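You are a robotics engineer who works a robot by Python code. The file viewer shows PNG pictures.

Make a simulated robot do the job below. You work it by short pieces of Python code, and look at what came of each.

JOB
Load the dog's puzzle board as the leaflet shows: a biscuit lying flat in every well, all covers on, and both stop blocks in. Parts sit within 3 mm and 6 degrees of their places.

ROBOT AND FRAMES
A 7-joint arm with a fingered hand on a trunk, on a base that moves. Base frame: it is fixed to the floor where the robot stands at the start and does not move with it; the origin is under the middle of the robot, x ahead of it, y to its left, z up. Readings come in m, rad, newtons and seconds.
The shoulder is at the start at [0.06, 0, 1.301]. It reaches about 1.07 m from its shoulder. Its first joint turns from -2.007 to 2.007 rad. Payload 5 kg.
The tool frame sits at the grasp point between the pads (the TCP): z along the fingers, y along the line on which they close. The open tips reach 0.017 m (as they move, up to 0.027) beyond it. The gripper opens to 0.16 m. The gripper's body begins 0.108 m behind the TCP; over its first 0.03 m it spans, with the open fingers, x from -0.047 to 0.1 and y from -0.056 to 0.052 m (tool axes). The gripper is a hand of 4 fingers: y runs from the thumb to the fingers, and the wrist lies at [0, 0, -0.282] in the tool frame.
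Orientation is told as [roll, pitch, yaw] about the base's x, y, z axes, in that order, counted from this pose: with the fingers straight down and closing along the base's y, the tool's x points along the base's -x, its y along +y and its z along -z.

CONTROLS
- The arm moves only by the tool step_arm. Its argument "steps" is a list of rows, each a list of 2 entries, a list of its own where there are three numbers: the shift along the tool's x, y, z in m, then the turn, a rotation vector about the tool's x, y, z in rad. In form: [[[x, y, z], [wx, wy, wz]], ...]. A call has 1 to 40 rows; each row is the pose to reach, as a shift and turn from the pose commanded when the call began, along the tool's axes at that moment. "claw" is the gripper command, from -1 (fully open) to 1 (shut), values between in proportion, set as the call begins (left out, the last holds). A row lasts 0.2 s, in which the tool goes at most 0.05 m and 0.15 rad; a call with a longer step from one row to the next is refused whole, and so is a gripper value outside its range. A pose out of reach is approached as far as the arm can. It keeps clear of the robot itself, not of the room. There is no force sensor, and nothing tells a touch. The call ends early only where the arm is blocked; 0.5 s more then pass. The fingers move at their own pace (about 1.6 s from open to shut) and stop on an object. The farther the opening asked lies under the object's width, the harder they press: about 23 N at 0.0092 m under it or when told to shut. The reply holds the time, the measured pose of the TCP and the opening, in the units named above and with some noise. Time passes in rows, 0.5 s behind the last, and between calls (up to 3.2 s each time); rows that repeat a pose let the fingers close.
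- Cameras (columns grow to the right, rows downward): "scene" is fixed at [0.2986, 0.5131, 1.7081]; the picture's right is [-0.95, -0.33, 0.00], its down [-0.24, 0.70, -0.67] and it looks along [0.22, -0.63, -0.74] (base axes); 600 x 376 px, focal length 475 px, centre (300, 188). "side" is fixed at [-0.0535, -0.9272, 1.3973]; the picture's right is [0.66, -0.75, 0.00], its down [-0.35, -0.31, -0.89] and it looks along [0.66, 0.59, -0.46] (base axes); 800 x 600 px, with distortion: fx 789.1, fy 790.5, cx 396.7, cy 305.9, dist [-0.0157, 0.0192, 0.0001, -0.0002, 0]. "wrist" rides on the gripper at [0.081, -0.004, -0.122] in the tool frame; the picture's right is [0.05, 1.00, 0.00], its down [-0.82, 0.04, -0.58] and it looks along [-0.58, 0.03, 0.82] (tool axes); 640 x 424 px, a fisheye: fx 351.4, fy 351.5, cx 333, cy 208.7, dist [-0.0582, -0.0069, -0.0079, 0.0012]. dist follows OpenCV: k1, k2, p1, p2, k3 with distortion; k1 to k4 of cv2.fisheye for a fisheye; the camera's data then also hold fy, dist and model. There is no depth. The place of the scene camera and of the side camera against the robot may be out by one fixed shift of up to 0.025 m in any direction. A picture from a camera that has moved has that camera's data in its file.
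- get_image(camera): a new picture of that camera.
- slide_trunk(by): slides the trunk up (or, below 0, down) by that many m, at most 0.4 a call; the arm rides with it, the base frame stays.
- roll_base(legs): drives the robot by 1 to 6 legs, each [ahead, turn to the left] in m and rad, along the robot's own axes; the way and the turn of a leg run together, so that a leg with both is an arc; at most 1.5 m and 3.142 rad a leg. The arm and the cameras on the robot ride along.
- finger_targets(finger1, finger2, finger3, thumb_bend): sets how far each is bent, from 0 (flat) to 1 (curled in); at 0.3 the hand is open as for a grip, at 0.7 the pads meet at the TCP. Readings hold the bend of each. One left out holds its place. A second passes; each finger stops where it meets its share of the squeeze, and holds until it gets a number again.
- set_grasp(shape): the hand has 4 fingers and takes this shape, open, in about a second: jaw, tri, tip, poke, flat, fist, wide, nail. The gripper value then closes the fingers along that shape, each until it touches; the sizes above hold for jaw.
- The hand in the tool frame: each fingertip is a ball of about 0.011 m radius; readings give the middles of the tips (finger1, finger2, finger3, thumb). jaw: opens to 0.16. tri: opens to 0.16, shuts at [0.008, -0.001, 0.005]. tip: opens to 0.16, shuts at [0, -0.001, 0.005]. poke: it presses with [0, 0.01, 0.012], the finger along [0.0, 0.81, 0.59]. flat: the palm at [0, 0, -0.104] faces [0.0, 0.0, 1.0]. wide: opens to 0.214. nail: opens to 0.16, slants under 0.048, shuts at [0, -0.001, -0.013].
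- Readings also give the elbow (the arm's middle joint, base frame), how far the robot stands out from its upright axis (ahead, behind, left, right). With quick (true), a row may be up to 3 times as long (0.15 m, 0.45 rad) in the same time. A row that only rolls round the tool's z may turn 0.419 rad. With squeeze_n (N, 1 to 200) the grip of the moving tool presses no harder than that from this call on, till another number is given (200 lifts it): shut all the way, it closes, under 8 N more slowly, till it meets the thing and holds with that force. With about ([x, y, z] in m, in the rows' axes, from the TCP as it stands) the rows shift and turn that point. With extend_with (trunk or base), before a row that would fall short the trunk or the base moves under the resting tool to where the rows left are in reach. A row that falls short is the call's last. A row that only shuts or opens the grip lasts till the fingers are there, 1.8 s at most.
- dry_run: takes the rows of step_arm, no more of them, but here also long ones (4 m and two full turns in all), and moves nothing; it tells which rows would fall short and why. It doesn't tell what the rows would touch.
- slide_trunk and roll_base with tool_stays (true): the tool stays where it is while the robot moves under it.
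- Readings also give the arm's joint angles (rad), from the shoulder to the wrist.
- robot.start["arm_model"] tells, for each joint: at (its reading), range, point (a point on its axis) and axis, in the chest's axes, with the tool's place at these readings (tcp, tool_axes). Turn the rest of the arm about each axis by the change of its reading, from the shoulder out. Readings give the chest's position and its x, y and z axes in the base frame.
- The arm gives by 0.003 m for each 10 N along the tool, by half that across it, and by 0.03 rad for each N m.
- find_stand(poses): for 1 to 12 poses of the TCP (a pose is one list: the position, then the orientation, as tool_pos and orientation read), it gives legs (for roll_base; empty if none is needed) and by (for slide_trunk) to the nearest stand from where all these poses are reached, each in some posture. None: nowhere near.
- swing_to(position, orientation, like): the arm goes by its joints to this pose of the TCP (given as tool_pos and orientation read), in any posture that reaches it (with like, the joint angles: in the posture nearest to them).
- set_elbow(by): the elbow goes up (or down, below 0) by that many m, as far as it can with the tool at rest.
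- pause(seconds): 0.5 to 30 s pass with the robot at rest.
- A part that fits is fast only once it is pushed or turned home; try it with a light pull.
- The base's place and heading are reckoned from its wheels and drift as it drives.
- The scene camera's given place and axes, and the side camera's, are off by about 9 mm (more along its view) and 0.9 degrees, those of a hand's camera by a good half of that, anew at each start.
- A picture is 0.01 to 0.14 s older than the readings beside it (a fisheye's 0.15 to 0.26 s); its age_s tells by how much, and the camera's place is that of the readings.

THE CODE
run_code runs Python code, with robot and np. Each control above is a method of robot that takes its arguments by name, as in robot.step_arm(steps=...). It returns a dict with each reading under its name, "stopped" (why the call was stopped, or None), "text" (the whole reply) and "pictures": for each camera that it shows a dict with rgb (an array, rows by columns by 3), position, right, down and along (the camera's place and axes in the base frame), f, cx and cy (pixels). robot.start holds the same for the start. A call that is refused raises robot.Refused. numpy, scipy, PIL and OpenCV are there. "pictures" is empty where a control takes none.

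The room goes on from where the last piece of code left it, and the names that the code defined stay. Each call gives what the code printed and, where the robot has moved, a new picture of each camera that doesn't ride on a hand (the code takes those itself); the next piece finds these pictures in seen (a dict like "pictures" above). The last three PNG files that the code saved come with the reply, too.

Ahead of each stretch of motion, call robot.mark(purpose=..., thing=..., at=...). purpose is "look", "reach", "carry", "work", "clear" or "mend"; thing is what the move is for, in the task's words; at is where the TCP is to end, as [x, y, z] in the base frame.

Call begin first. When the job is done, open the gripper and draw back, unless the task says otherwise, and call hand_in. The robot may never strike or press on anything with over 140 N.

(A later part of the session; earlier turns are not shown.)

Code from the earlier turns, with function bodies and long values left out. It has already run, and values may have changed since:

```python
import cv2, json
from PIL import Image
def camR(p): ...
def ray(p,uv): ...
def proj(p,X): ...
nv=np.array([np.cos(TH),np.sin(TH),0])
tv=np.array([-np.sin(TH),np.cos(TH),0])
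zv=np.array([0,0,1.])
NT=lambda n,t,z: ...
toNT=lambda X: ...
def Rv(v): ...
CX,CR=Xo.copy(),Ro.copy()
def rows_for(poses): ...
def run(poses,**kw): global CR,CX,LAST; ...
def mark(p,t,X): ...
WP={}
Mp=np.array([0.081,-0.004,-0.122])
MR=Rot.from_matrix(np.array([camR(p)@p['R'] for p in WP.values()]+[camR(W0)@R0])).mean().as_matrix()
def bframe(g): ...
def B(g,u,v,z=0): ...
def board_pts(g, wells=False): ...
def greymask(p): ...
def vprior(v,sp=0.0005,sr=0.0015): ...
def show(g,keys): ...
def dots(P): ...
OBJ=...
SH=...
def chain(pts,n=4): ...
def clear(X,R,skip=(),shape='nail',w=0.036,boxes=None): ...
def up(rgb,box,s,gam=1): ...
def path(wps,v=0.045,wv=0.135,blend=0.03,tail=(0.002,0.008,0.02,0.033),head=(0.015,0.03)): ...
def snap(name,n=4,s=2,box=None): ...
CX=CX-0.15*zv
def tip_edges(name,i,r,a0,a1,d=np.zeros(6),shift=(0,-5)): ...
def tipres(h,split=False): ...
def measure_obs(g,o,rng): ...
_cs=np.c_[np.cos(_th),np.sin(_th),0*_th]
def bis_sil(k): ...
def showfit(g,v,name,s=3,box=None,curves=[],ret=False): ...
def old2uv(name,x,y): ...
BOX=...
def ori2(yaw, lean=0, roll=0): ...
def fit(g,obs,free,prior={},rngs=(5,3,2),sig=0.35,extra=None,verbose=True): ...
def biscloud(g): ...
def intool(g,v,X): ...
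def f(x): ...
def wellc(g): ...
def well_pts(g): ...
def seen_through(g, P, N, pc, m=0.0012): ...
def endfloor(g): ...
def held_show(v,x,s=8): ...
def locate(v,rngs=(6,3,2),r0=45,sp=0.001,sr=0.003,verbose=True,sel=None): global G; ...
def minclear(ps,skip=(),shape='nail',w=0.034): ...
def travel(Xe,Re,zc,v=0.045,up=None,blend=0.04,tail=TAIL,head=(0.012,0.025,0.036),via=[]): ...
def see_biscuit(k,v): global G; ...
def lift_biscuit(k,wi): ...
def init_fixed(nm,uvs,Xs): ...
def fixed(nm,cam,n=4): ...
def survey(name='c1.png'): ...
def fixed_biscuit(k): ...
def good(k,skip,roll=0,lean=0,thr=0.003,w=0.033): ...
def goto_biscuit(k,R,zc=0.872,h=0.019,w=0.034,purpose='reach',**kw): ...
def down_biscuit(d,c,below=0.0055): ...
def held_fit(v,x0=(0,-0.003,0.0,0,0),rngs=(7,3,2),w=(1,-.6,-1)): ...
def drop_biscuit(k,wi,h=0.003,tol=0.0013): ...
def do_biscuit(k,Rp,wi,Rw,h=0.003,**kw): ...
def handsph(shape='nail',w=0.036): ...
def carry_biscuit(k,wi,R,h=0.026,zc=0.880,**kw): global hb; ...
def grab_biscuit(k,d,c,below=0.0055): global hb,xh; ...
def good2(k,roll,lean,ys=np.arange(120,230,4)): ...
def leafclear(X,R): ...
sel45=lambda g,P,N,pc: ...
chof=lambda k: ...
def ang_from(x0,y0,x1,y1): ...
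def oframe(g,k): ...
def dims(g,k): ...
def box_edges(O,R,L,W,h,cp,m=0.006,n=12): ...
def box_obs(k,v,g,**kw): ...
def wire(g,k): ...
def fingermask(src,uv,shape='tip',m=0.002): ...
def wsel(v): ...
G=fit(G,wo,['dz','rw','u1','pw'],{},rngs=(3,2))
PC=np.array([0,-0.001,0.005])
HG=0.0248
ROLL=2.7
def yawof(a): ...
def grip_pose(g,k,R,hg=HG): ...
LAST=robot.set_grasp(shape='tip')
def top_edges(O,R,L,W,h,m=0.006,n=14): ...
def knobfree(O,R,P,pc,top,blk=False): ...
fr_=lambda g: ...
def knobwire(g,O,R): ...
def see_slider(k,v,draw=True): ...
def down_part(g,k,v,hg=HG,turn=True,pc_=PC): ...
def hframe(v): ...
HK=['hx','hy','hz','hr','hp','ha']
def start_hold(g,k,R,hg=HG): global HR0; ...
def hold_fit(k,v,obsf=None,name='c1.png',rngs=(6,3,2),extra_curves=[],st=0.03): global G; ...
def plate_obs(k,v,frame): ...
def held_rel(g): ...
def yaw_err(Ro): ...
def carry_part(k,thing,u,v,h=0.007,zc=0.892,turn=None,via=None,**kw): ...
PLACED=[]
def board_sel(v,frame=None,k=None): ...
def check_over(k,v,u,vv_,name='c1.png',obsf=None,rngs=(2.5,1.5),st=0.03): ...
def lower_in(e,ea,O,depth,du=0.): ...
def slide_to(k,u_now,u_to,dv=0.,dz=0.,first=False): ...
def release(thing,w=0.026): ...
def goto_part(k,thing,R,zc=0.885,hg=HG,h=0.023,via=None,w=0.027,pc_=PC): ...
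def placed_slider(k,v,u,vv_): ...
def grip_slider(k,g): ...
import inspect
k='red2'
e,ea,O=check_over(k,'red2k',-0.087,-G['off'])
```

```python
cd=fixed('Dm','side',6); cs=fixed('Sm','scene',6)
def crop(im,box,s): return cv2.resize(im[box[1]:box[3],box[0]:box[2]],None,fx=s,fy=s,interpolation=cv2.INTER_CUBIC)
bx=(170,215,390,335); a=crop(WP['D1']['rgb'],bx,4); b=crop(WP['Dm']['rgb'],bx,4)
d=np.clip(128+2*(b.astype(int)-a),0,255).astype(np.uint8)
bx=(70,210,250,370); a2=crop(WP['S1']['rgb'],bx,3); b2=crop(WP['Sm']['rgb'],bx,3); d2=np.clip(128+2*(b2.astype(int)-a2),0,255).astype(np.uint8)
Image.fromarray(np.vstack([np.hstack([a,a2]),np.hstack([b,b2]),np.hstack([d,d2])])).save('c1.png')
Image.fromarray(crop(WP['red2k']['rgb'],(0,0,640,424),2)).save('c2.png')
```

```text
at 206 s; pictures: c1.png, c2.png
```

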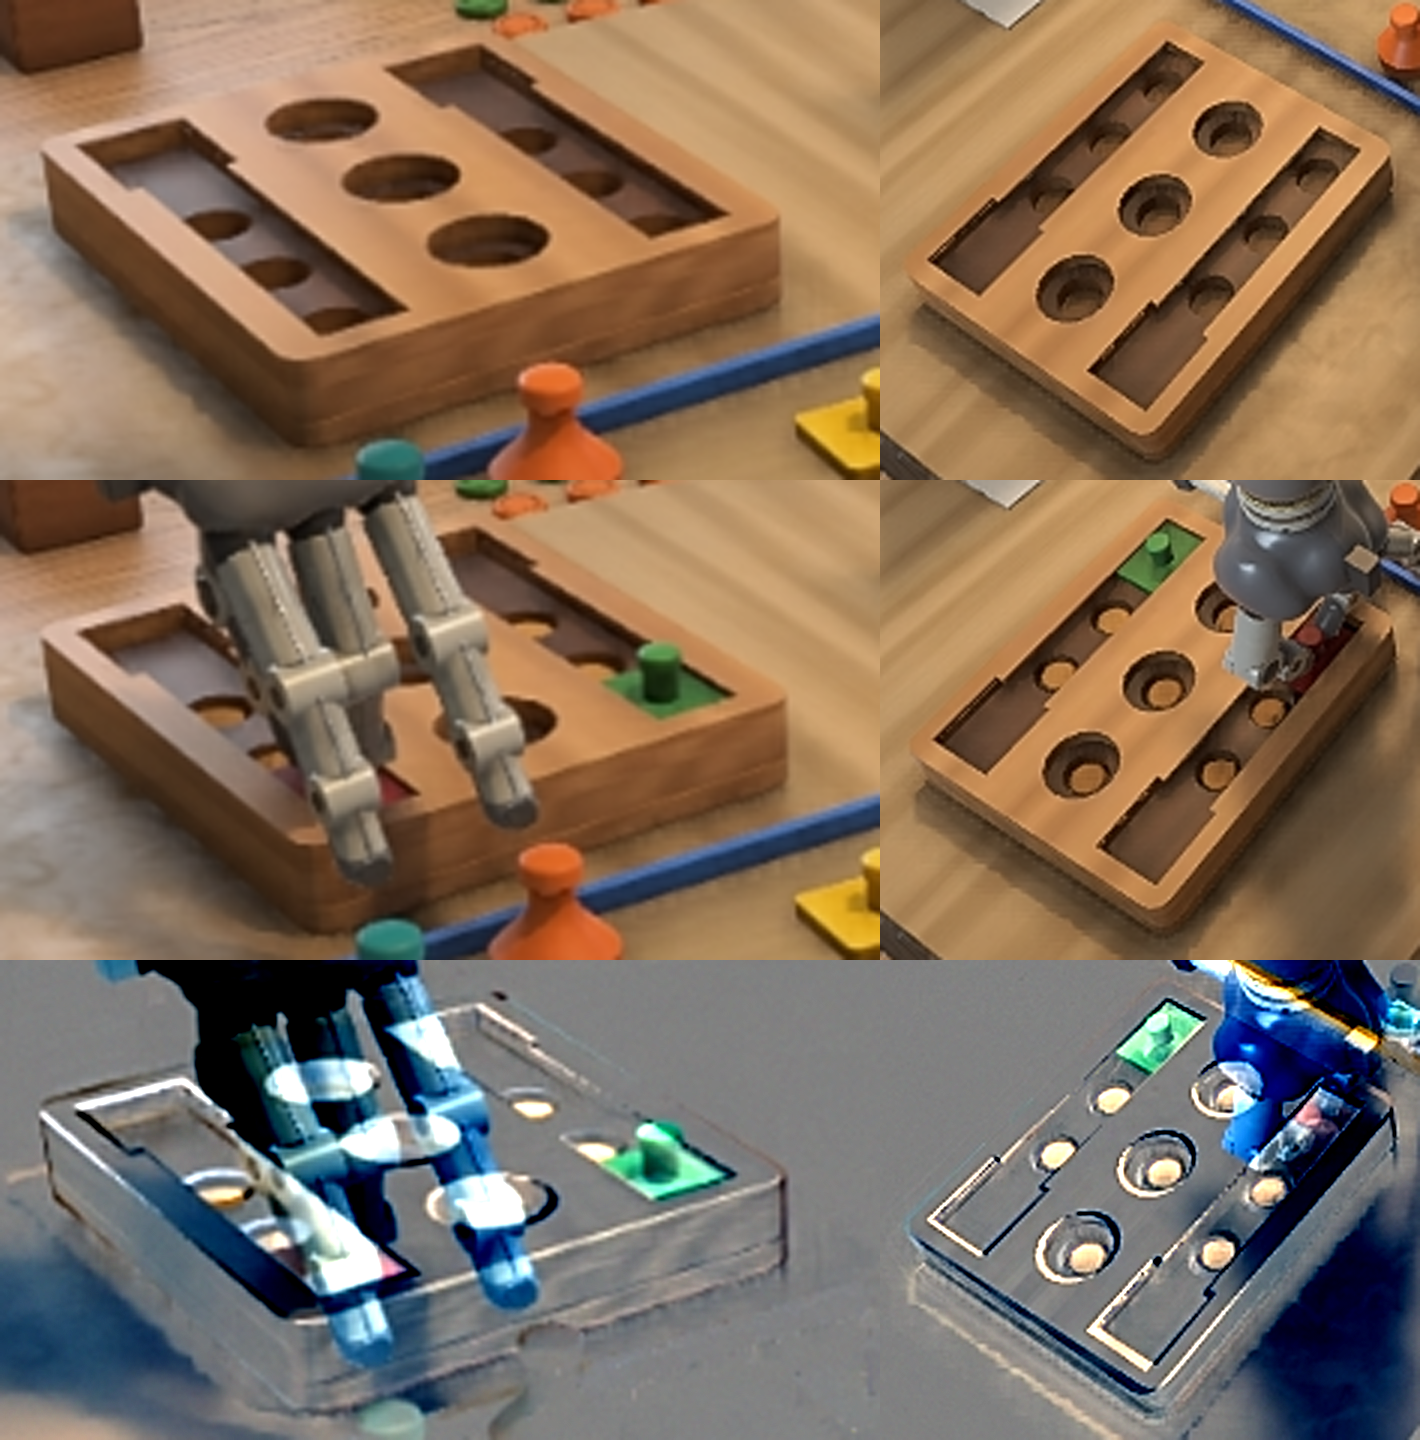

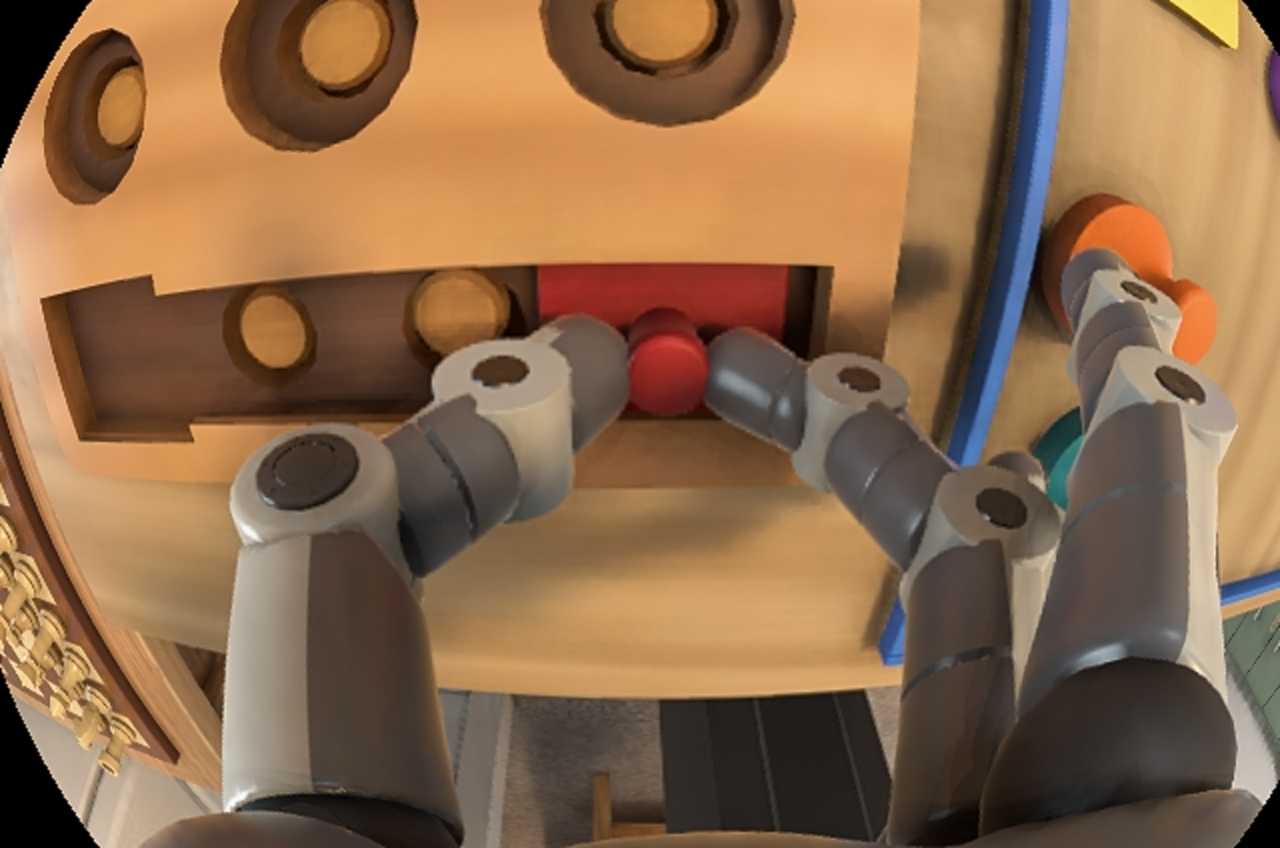

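```python
G0b={a:G[a] for a in('cn','ct','yaw')}
for v in ['greenw','greeni','greenj','greenk','red2w','red2i','red2k']:
    p=WP[v]; Rc=camR(p).T@MR; Xc=p['position']-Rc@Mp; Xm=(Xc+p['X'])/2
    print(v,'cmd',toNT(p['CX']).round(4),'meas-cmd',(toNT(Xm-p['CX'])*1000).round(1),[round(G[v+'_%d'%i]*1000,1) for i in range(6)])
# board refit
def handmask(v):
    p=WP[v]
    def sel(g,P,N,pc):
        d=ray(pc,proj(pc,P)); S=handsph('tipH',0.02); Pw=CX+S[:,:3]@CR.T
        Pw=np.vstack([Pw]+[CX+CR@[0,0,-z] for z in np.arange(0.1,0.3,0.02)]); rr=np.r_[S[:,3],np.full(10,0.06)]
        ok=(np.linalg.norm(np.cross(d[:,None,:],(Pw-pc['position'])[None]),axis=2)-rr[None]).min(1)>0.008
        return ok&placed_sel(g,P,N,pc)
    return sel
def placed_sel(g,P,N,pc):
    d=ray(pc,proj(pc,P)); Ob,U,V=bframe(g); u=(P-Ob)@U; vv_=(P-Ob)@V; ok=np.ones(len(P),bool)
    for pu,pv,ty in PLACED:
        ax=B(g,pu,pv,np.linspace(-0.003,{'s':0.016,'k':0.024,'c':0.048}[ty],6)); ok&=np.linalg.norm(np.cross(d[:,None,:],(ax-pc['position'])[None]),axis=2).min(1)>{'s':0.012,'k':0.026,'c':0.016}[ty]
        ok&=~((np.abs(u-pu)<0.032)&(np.abs(vv_-pv)<0.032))
    return ok
g=dict(G); g['ct']-=0.005; g['yaw']+=0.017
for v in('Dm','Sm'):
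    g1=fit(g,[dict(v=v,f=board_pts,n='board',sel=handmask(v),mask=False,pb='pb'+v[0]+'1')],['cn','ct','yaw'],{},rngs=(3,2,1.5))
    print(v,[round((g1[a]-G0b[a])*1000,1) for a in G0b],g1['_sd'])
for v in('D1','S1'):
    g1=fit(G,[dict(v=v,f=board_pts,n='board',sel=handmask(v),mask=False,pb='pb'+v[0]+'1')],['cn','ct','yaw'],{},rngs=(3,2,1.5))
    print(v,[round((g1[a]-G0b[a])*1000,1) for a in G0b])
v='red2k'; g1=dict(g); g1.update({v+'_%d'%i:0. for i in range(6)}); g1[v+'_2']=0.0006; g1[v+'_1']=0.0004
g1=fit(g1,[dict(v=v,f=board_pts,n='board',sel=board_sel(v,hframe(v),'red2'))],['cn','ct','yaw'],{},rngs=(6,3,2)); print(v,[round((g1[a]-G0b[a])*1000,1) for a in G0b])
```

```text
greenw cmd [0.7759 0.3331 0.8579] meas-cmd [-0.3  1.6 -0.9] [np.float64(-0.7), np.float64(-0.1), np.float64(-0.4), np.float64(-0.9), np.float64(-1.2), np.float64(-1.8)]
greeni cmd [0.7757 0.3326 0.8386] meas-cmd [ 0.8 -0.   0.8] [np.float64(-0.1), np.float64(0.1), np.float64(0.4), np.float64(-0.2), np.float64(-0.2), np.float64(0.1)]
greenj cmd [0.7752 0.3161 0.8372] meas-cmd [-0.2  0.6  1.5] [np.float64(0.5), np.float64(0.4), np.float64(-0.3), np.float64(-0.5), np.float64(-0.2), np.float64(-0.1)]
greenk cmd [0.7776 0.1585 0.8372] meas-cmd [-1.  -1.   1.2] [np.float64(0.6), np.float64(1.0), np.float64(0.2), np.float64(0.6), np.float64(-1.1), np.float64(0.4)]
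red2w cmd [0.6238 0.3314 0.8563] meas-cmd [-0.1  0.8 -0. ] [np.float64(-0.1), np.float64(0.7), np.float64(0.9), np.float64(0.2), np.float64(-0.1), np.float64(0.2)]
red2i cmd [0.6238 0.3307 0.8351] meas-cmd [0.2 0.2 2.6] [np.float64(0.2), np.float64(0.1), np.float64(0.6), np.float64(0.5), np.float64(-0.0), np.float64(2.5)]
red2k cmd [0.6264 0.1575 0.8357] meas-cmd [-0.   1.3  2.4] [np.float64(0.6), np.float64(6.4), np.float64(0.6), np.float64(-2.1), np.float64(-2.0), np.float64(-17.7)]
Dm/board:106,0.24
Dm [np.float64(-0.4), np.float64(-4.2), np.float64(20.9)] {'cn': np.float64(0.00019455531420310354), 'ct': np.float64(0.0008055962389151766), 'yaw': np.float64(0.003318393641856959)}
Sm/board:257,0.24
Sm [np.float64(-0.4), np.float64(-4.1), np.float64(19.9)] {'cn': np.float64(0.00015265595696953594), 'ct': np.float64(0.00019420934169554172), 'yaw': np.float64(0.002162358993544514)}
D1/board:113,0.20
D1 [np.float64(-0.1), np.float64(-0.1), np.float64(0.6)]
S1/board:264,0.21
S1 [np.float64(-0.1), np.float64(0.0), np.float64(-1.1)]
red2k/board:148,0.27
red2k [np.float64(-0.6), np.float64(-4.6), np.float64(20.4)]
at 206 s; pictures: none, as the robot has not moved
```

```python
G['cn']=G0b['cn']-0.00045; G['ct']=G0b['ct']-0.0043; G['yaw']=G0b['yaw']+0.0203
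for i in range(6): G['red2k_%d'%i]=0.
e,ea,O=check_over(k,'red2k',-0.087,-G['off'],name=None)
Ob,U,V=bframe(G); X0=CX+0.0014*zv-0.5*e[1]*V; D=e[0]-0.0003
mark('work','red slider',X0-D*U)
run([(X0-s*D*U,CR) for s in(0.05,0.45,0.85,1.0)])
e,ea,O=check_over(k,'red2l',-0.087,-G['off'])
def merr(v):
    p=WP[v]; Rc=camR(p).T@MR; Xc=p['position']-Rc@Mp; return (toNT((Xc+p['X'])/2-p['CX'])*1000).round(1)
print(merr('red2l'))
```

```text
red2k/board:148,0.19
red2k_0=0.2(0.1) red2k_1=0.8(0.1) red2k_2=0.4(0.3) red2k_3=-1.4(1.6) red2k_4=-1.4(2.0) red2k_5=0.1(0.8)
red2k/sil:17,0.15
hx=-1.9(1.4) hy=-1.4(0.3) hz=27.7(0.5) hr=-8.0(27.0) hp=7.7(27.0) ha=22.1(18.3)
 tilt deg [-0.5 -0.5] bottom over tray 24.2 angle 91.9
 off place u,v,z mm [  8.44  -1.37 -11.01] turn needed deg 0.16
t 207.4 at [0.6276 0.1497 0.8383] err mm [0.2 0.3 1.2] mrad [-2.  2. -1.] w 0.0159 q [-0.949, 0.628, -0.106, 2.002, -0.176, 0.532, 1.96] chest 1.151
red2l/board:148,0.17
red2l_0=-0.2(0.1) red2l_1=1.0(0.1) red2l_2=0.4(0.3) red2l_3=-0.9(1.7) red2l_4=-1.4(2.0) red2l_5=-0.4(0.8)
red2l/sil:15,0.22
hx=-2.2(1.4) hy=-1.1(0.3) hz=29.4(0.6) hr=-2.8(27.0) hp=-3.2(27.9) ha=35.0(20.9)
 tilt deg [-0.2  0.2] bottom over tray 23.1 angle 92.6
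 off place u,v,z mm [ -0.61  -1.62 -12.12] turn needed deg -0.52
[-0.5  0.3  1.3]
at 207 s; pictures: scene, side, c1.png
```

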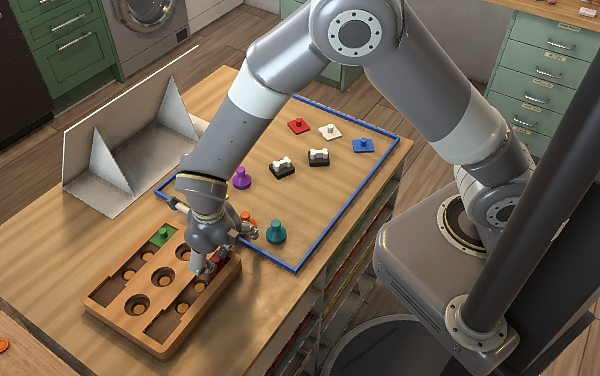

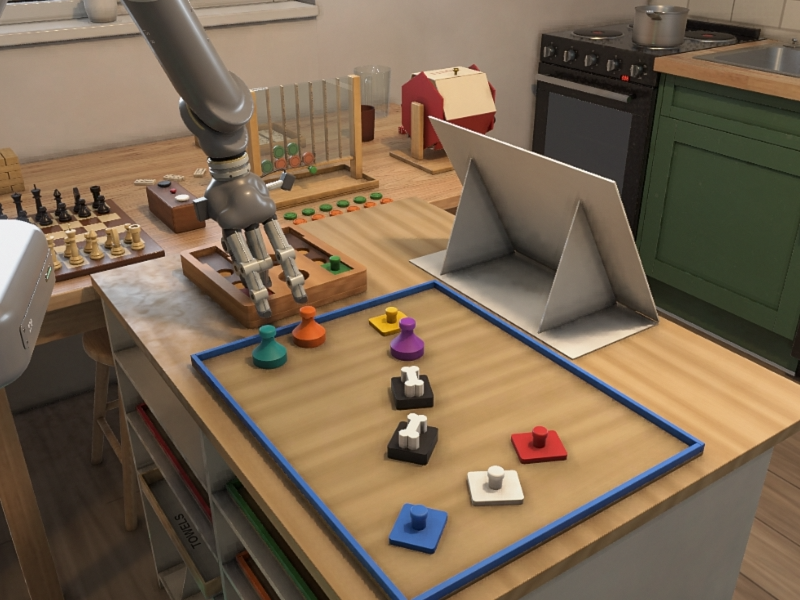

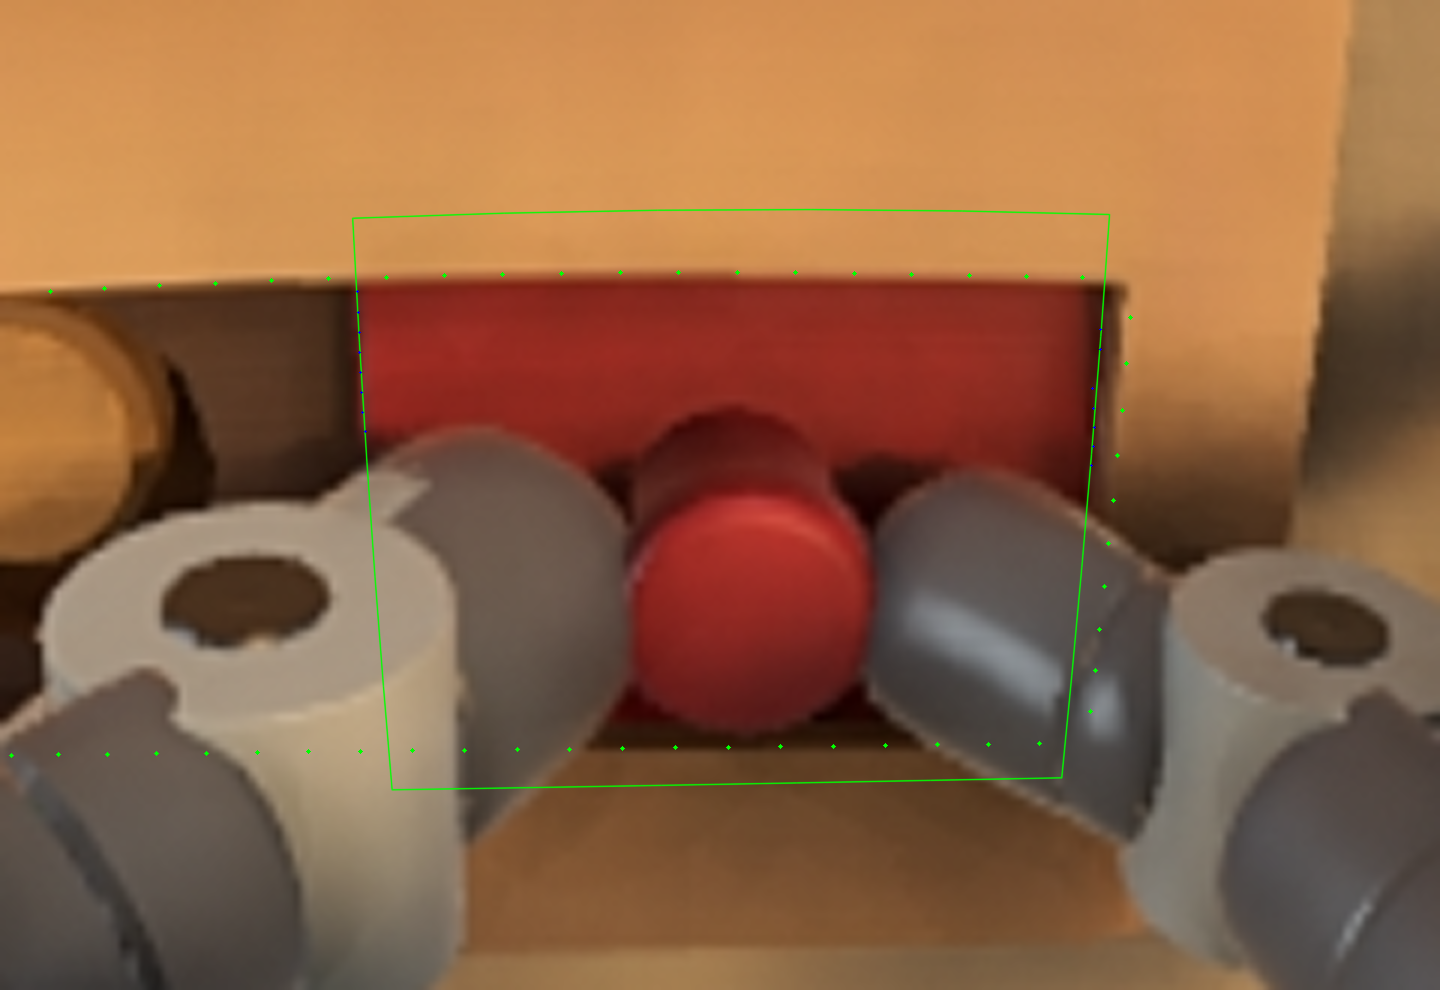

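```python
release('red slider'); PLACED.append((-0.087,-G['off'],'s')); snap('red2y',3,0); placed_slider('red2','red2y',-0.087,-G['off'])
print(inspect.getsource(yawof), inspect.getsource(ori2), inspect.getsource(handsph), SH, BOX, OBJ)
for kk,yaws in(('yellow',(251.2,71.2)),('red1',(229.8,))):
    for y in yaws:
        R=ori2(y,5,ROLL); Xg=NT(G[kk+'n'],G[kk+'t'],G['zt']+HG)-R@PC
        print(kk,y,clear(Xg,R,[kk],'tip',0.027),clear(Xg,R,[kk],'tipH',0.017),'leaf',leafclear(Xg,R),leafclear(Xg+0.08*zv,R),robot.dry_run(steps=rows_for([(Xg+0.08*zv,R),(Xg,R)]))['text'][:120])
```

```text
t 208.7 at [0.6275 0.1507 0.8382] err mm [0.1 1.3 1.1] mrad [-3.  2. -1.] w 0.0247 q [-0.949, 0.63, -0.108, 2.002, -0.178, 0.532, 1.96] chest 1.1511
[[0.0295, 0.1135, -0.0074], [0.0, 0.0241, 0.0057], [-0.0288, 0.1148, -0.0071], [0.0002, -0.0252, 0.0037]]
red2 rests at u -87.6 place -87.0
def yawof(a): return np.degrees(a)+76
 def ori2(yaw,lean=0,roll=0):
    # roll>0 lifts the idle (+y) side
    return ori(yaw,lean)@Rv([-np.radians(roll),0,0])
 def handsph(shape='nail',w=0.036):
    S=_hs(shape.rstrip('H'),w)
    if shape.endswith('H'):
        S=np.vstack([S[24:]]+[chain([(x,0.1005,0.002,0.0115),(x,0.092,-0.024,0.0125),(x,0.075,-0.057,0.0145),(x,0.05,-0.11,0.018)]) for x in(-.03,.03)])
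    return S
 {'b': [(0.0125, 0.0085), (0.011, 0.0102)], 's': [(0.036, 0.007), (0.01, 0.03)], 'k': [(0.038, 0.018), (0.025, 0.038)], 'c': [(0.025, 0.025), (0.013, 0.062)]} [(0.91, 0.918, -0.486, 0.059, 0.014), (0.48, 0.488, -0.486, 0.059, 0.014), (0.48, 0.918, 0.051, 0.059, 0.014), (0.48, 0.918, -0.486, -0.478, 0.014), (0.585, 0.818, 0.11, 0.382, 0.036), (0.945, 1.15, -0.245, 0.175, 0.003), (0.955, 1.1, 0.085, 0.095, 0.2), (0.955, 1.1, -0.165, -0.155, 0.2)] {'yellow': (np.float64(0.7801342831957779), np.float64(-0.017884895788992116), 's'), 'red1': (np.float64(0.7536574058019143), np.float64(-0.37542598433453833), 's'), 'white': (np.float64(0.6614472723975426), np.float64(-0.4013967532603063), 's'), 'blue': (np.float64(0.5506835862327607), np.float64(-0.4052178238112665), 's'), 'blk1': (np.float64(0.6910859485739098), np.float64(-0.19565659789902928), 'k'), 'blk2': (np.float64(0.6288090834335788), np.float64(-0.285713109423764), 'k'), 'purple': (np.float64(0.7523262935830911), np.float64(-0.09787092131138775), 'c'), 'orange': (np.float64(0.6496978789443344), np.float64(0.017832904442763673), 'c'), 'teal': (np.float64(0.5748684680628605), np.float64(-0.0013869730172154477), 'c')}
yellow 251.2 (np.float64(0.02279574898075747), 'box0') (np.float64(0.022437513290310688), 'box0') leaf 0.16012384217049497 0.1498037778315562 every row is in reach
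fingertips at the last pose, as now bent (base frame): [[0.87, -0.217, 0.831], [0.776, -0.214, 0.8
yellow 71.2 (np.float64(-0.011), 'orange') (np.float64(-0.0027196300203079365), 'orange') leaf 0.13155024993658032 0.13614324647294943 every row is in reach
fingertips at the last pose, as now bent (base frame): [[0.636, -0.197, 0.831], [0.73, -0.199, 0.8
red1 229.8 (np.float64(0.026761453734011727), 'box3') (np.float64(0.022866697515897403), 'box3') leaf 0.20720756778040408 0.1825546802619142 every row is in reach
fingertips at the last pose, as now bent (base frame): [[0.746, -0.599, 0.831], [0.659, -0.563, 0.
at 209 s; pictures: scene, side
```

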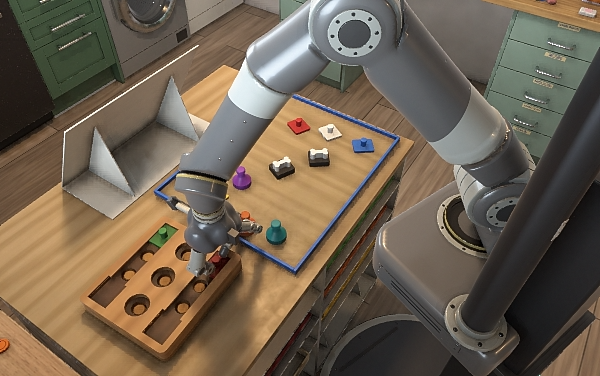

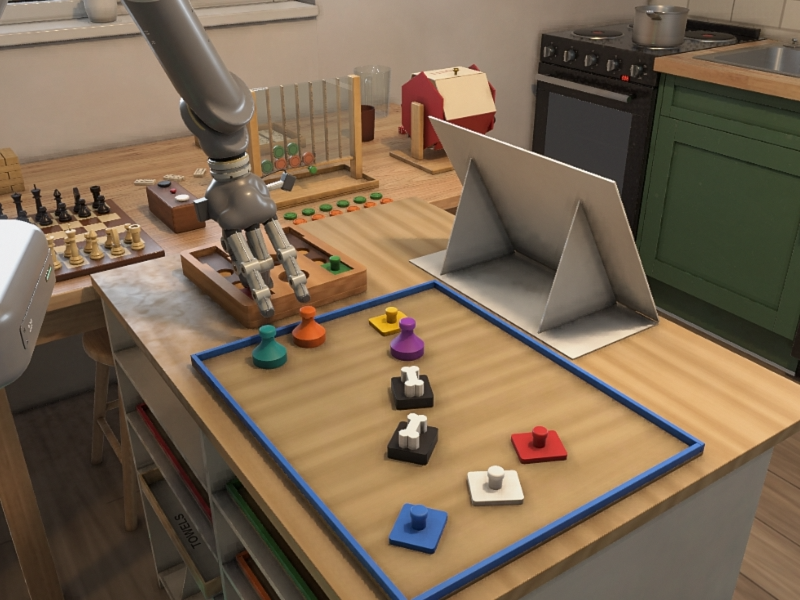

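```python
tp=CX+np.array(LAST['fingertips'])@CR.T; print([toNT(p).round(4) for p in tp])
cd=fixed('Dm','side',6); cs=fixed('Sm','scene',6)
bx=(240,270,350,380); a=crop(WP['D1']['rgb'],bx,5); b=crop(WP['Dm']['rgb'],bx,5); d=np.clip(128+2*(b.astype(int)-a),0,255).astype(np.uint8)
Image.fromarray(np.hstack([a,b,d])).save('c1.png'); Image.fromarray(crop(WP['red2y']['rgb'],(0,0,640,424),2)).save('c2.png')
```

```text
[array([0.657 , 0.0367, 0.8524]), array([0.6281, 0.1251, 0.8326]), array([0.599 , 0.0347, 0.8471]), array([0.6278, 0.1744, 0.8323])]
at 209 s; pictures: c1.png, c2.png
```

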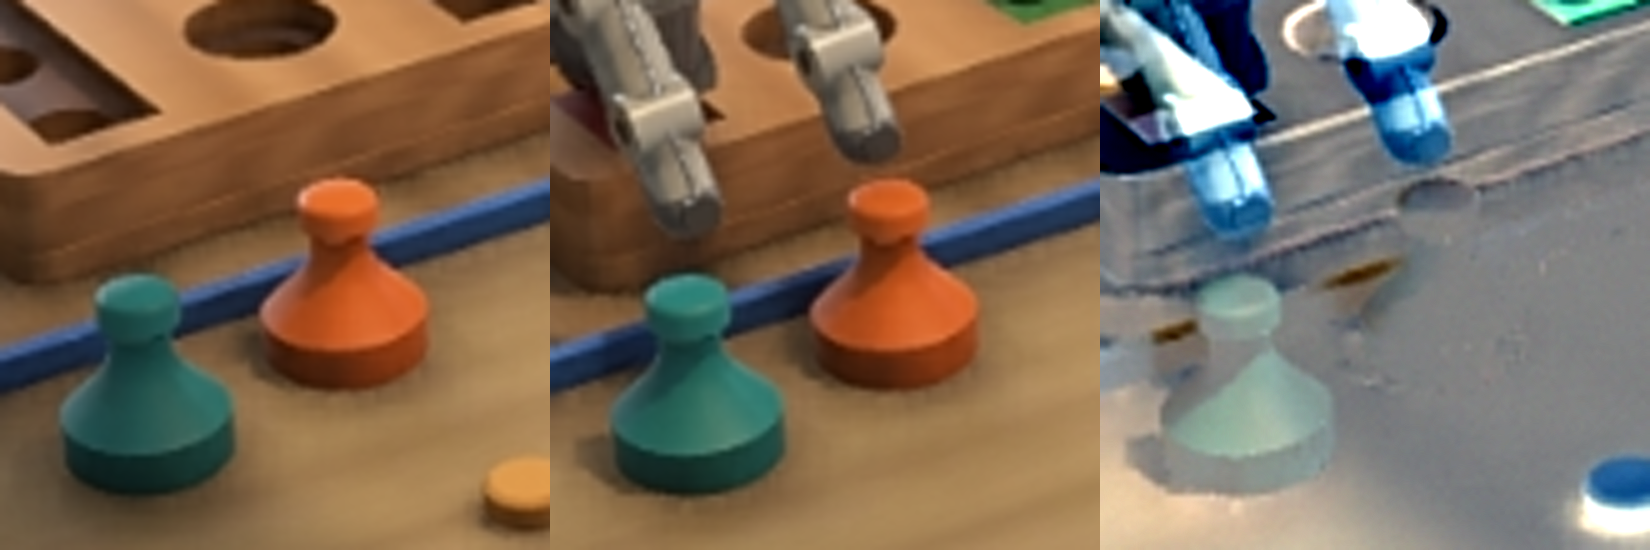

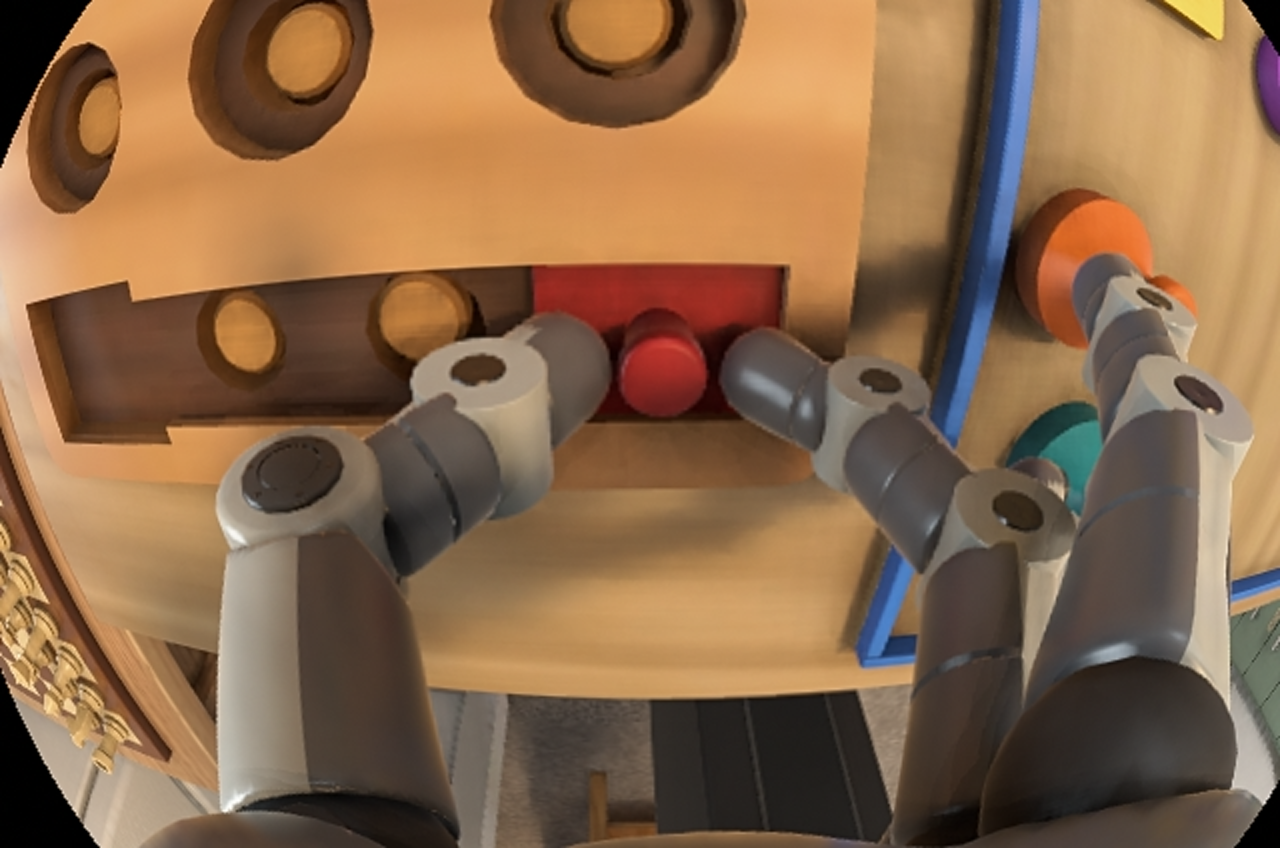

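```python
k='yellow'
goto_part(k,'yellow slider',ori2(yawof(G[k+'a'])+180,5,ROLL),zc=0.885,w=0.026)
g=see_slider(k,k+'h')
```

```text
19 rows (np.float64(0.04344957250839164), 'orange') leaf 0.15403717982790532 grip (np.float64(0.022792032178120706), 'box0') (np.float64(0.022442580630488224), 'box0') every row is in reach

t 212.6 at [ 0.7822 -0.0187  0.8398] err mm [ 1.3 -0.3  1.3] mrad [ 3.  2. -1.] w 0.0253 q [-0.155, 0.836, 0.346, 1.627, -0.483, 0.784, 0.12] chest 1.1516
yellowh/sil:45,0.21 yellowh/far:11,0.85
yellow from map mm/mrad [np.float64(-0.5), np.float64(0.8), np.float64(10.8)]
at 213 s; pictures: scene, side, c1.png
```

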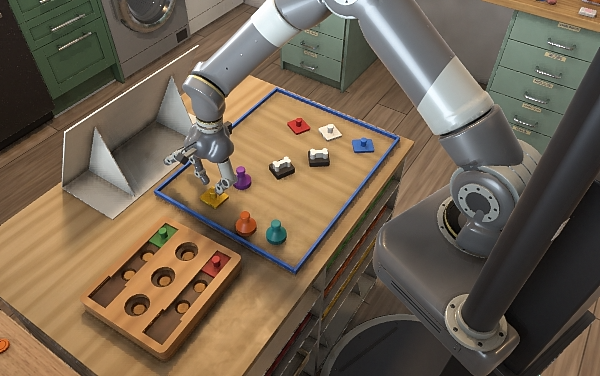

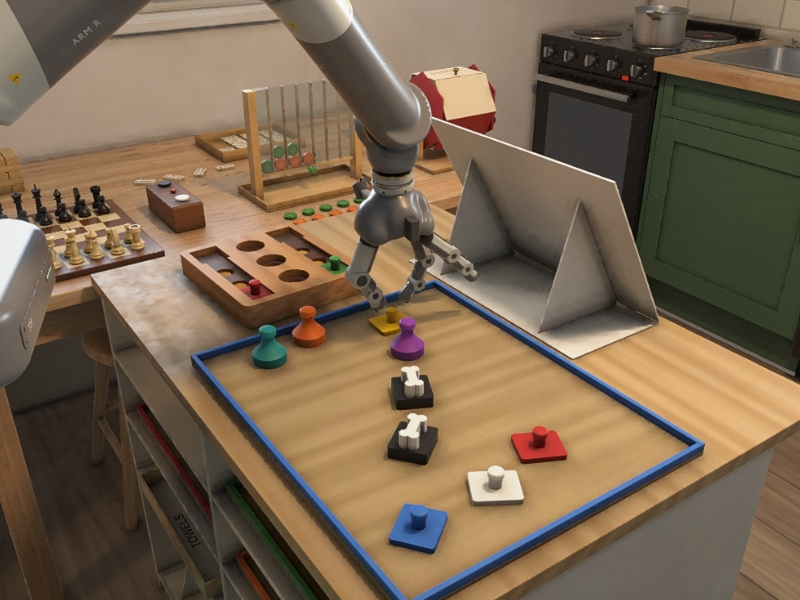

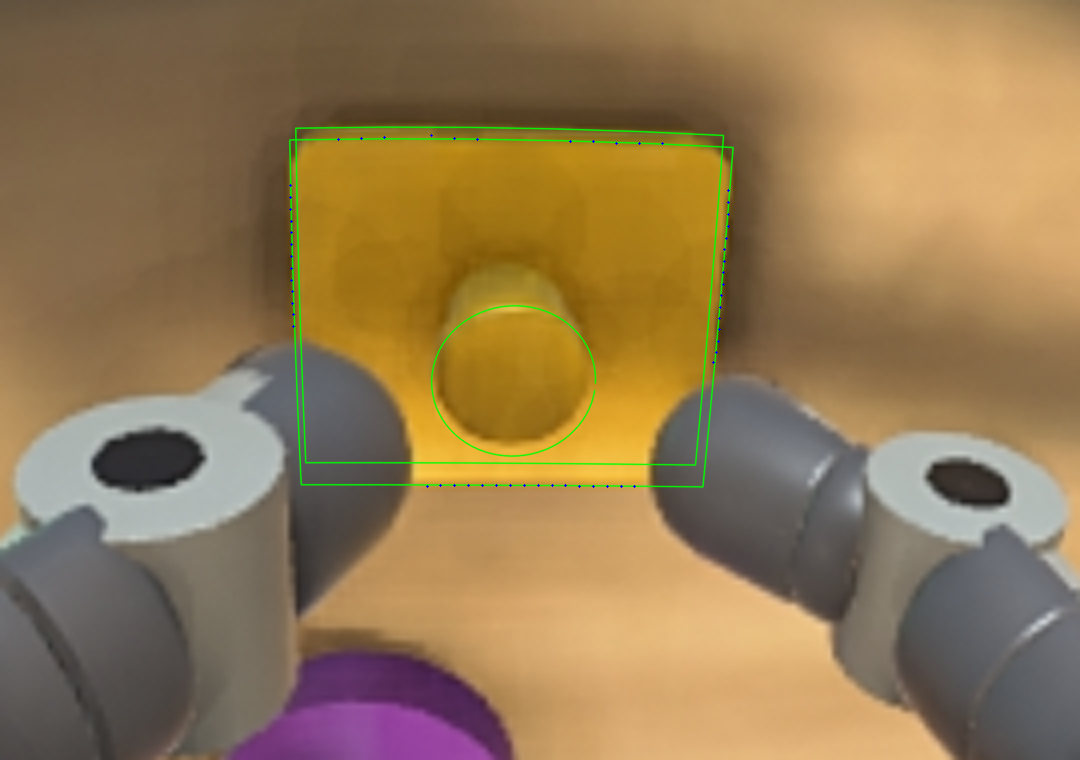

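```python
BOX[4]=(0.583,0.820,0.104,0.380,0.036)
ok=grip_slider(k,g); print(ok)
if ok:
    carry_part(k,'yellow slider',0.087,-G['off'],h=0.007,turn=-83)
    e,ea,O=check_over(k,k+'w',0.087,-G['off']); print(merr(k+'w'))
```

```text
t 213.9 at [ 0.7803 -0.0173  0.8147] err mm [-0.  -0.3 -0.1] mrad [ 1.  2. -3.] w 0.0253 q [-0.168, 0.88, 0.333, 1.621, -0.485, 0.742, 0.134] chest 1.1516
t 215.2 at [ 0.7805 -0.0174  0.8147] err mm [ 0.2 -0.4 -0.1] mrad [ 1.  2. -3.] w 0.0159 q [-0.168, 0.88, 0.333, 1.621, -0.485, 0.74, 0.134] chest 1.1516
[[0.0299, 0.1132, -0.0064], [0.0002, 0.0179, 0.0059], [-0.0293, 0.1139, -0.006], [0.0002, -0.0185, 0.0041]]
yellowg/sil:18,0.30 yellowg/far:16,0.22
hx=-0.5(0.3) hy=-0.7(0.2) hz=27.9(0.5) hr=-17.6(25.9) hp=21.6(26.2) ha=-5.7(11.9)
 tilt deg [0.9 1.2] bottom over tray 1.6 angle -4.7
True
20 rows, turn -83.4 (np.float64(0.016591174626711325), 'box4') leaf 0.15514786226603836 every row is in reach

t 219.5 at [0.6209 0.3256 0.857 ] err mm [0.5 0.3 1.2] mrad [ 2. -4.  3.] w 0.0159 q [-1.192, 0.757, -0.08, 1.665, -0.269, 0.796, 2.136] chest 1.1514
[[0.0299, 0.0942, 0.0047], [0.0002, 0.0179, 0.0059], [-0.03, 0.0953, 0.0039], [0.0002, -0.0185, 0.0041]]
yelloww/board:118,0.22
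yelloww_0=0.3(0.2) yelloww_1=-0.2(0.1) yelloww_2=-0.1(0.4) yelloww_3=0.2(2.0) yelloww_4=-0.5(2.5) yelloww_5=-1.0(1.1)
yelloww/sil:18,0.29 yelloww/far:16,0.22
hx=-0.7(0.3) hy=-0.2(0.2) hz=28.6(0.5) hr=-15.1(25.5) hp=18.4(26.3) ha=-11.8(11.3)
 tilt deg [0.8 1.2] bottom over tray 42.3 angle -88.2
 off place u,v,z mm [-0.4   0.09  7.08] turn needed deg 0.28
[-0.2  0.3  1.3]
at 219 s; pictures: scene, side, c1.png
```

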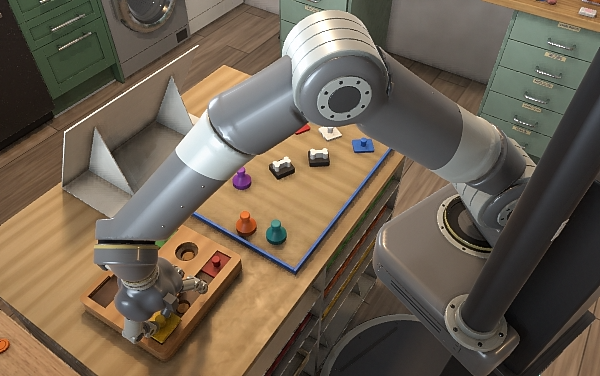

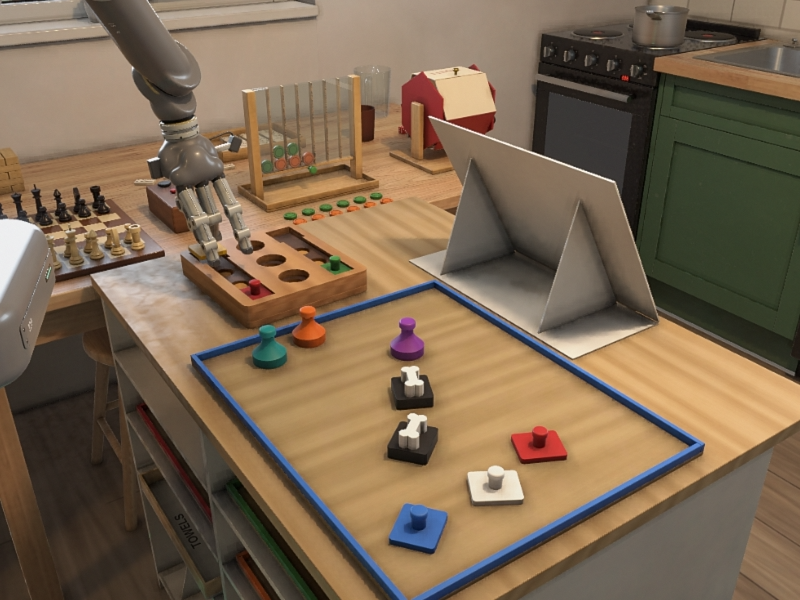

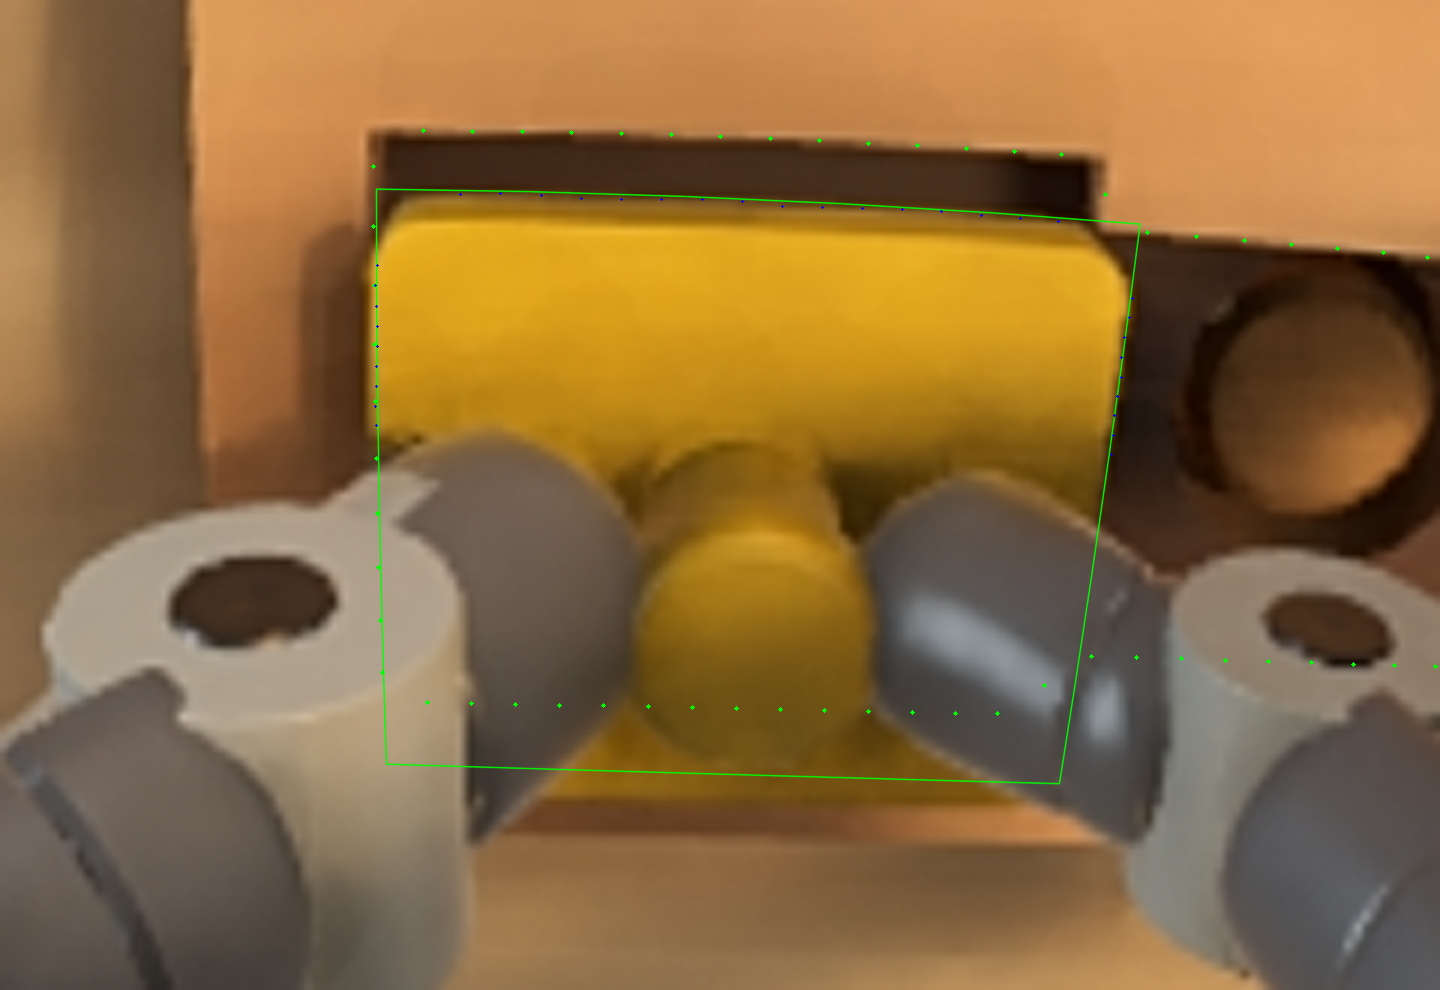

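```python
def hold_fit(k,v,obsf=None,name='c1.png',rngs=(6,3,2),extra_curves=[],st=0.03,sx=0.002):
    global G
    fr=hframe(v); tp=WP[v]['tips']; mid=(tp[1]+tp[3])/2
    def ex(h):
        R=Rv([h['hr'],h['hp'],0])@HR0; p=np.array([h['hx'],h['hy'],h['hz']])+R[:,2]*G['hg']
        return np.array([(p[0]-0)/sx,(p[1]-mid[1])/0.0015,(p[2]-mid[2])/0.001])
    G=fit(G,(obsf or plate_obs)(k,v,fr),HK,{'hr':(0,st),'hp':(0,st)},rngs=rngs,extra=ex,sig=0.3); show(G,HK)
    O,R=fr(G); print(' tilt deg',np.degrees(np.arcsin([R[2,0],R[2,1]])).round(1),'bottom over tray',round((O[2]-G['zt'])*1000,1),'angle',round(np.degrees(np.arctan2(R[:,0]@tv,R[:,0]@nv)),1))
    L,W,h=dims(G,k); sq=np.array([(1,1),(1,-1),(-1,-1),(-1,1),(1,1)])*[L/2,W/2]; sq=np.vstack([sq[i]+(sq[i+1]-sq[i])*s for i in range(4) for s in np.linspace(0,1,6)])
    cv_=[O+np.c_[sq,np.full(len(sq),h)]@R.T]
    if not k.startswith('blk'): cv_.append(O+(_cs*0.0093+0.028*zv)@R.T)
    if name: showfit(G,v,name,6,(210,85,450,250),cv_+extra_curves)
    return O,R
G['hx']-=0.002
e,ea,O=check_over(k,k+'w',0.087,-G['off'],rngs=(2,1.5,1.5))
```

```text
yelloww/board:125,0.22
yelloww_0=0.3(0.1) yelloww_1=-0.2(0.1) yelloww_2=-0.1(0.4) yelloww_3=0.1(2.0) yelloww_4=-0.4(2.5) yelloww_5=-1.3(1.0)
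yelloww/sil:26,0.21 yelloww/far:16,0.22 yelloww/bot:4,1.90
hx=-3.0(0.2) hy=-0.3(0.2) hz=28.0(0.4) hr=-7.9(21.6) hp=-11.3(8.2) ha=-10.9(11.8)
 tilt deg [ 0.4 -0.5] bottom over tray 42.7 angle -88.2
 off place u,v,z mm [-0.33 -2.21  7.42] turn needed deg 0.27
at 219 s; pictures: c1.png
```

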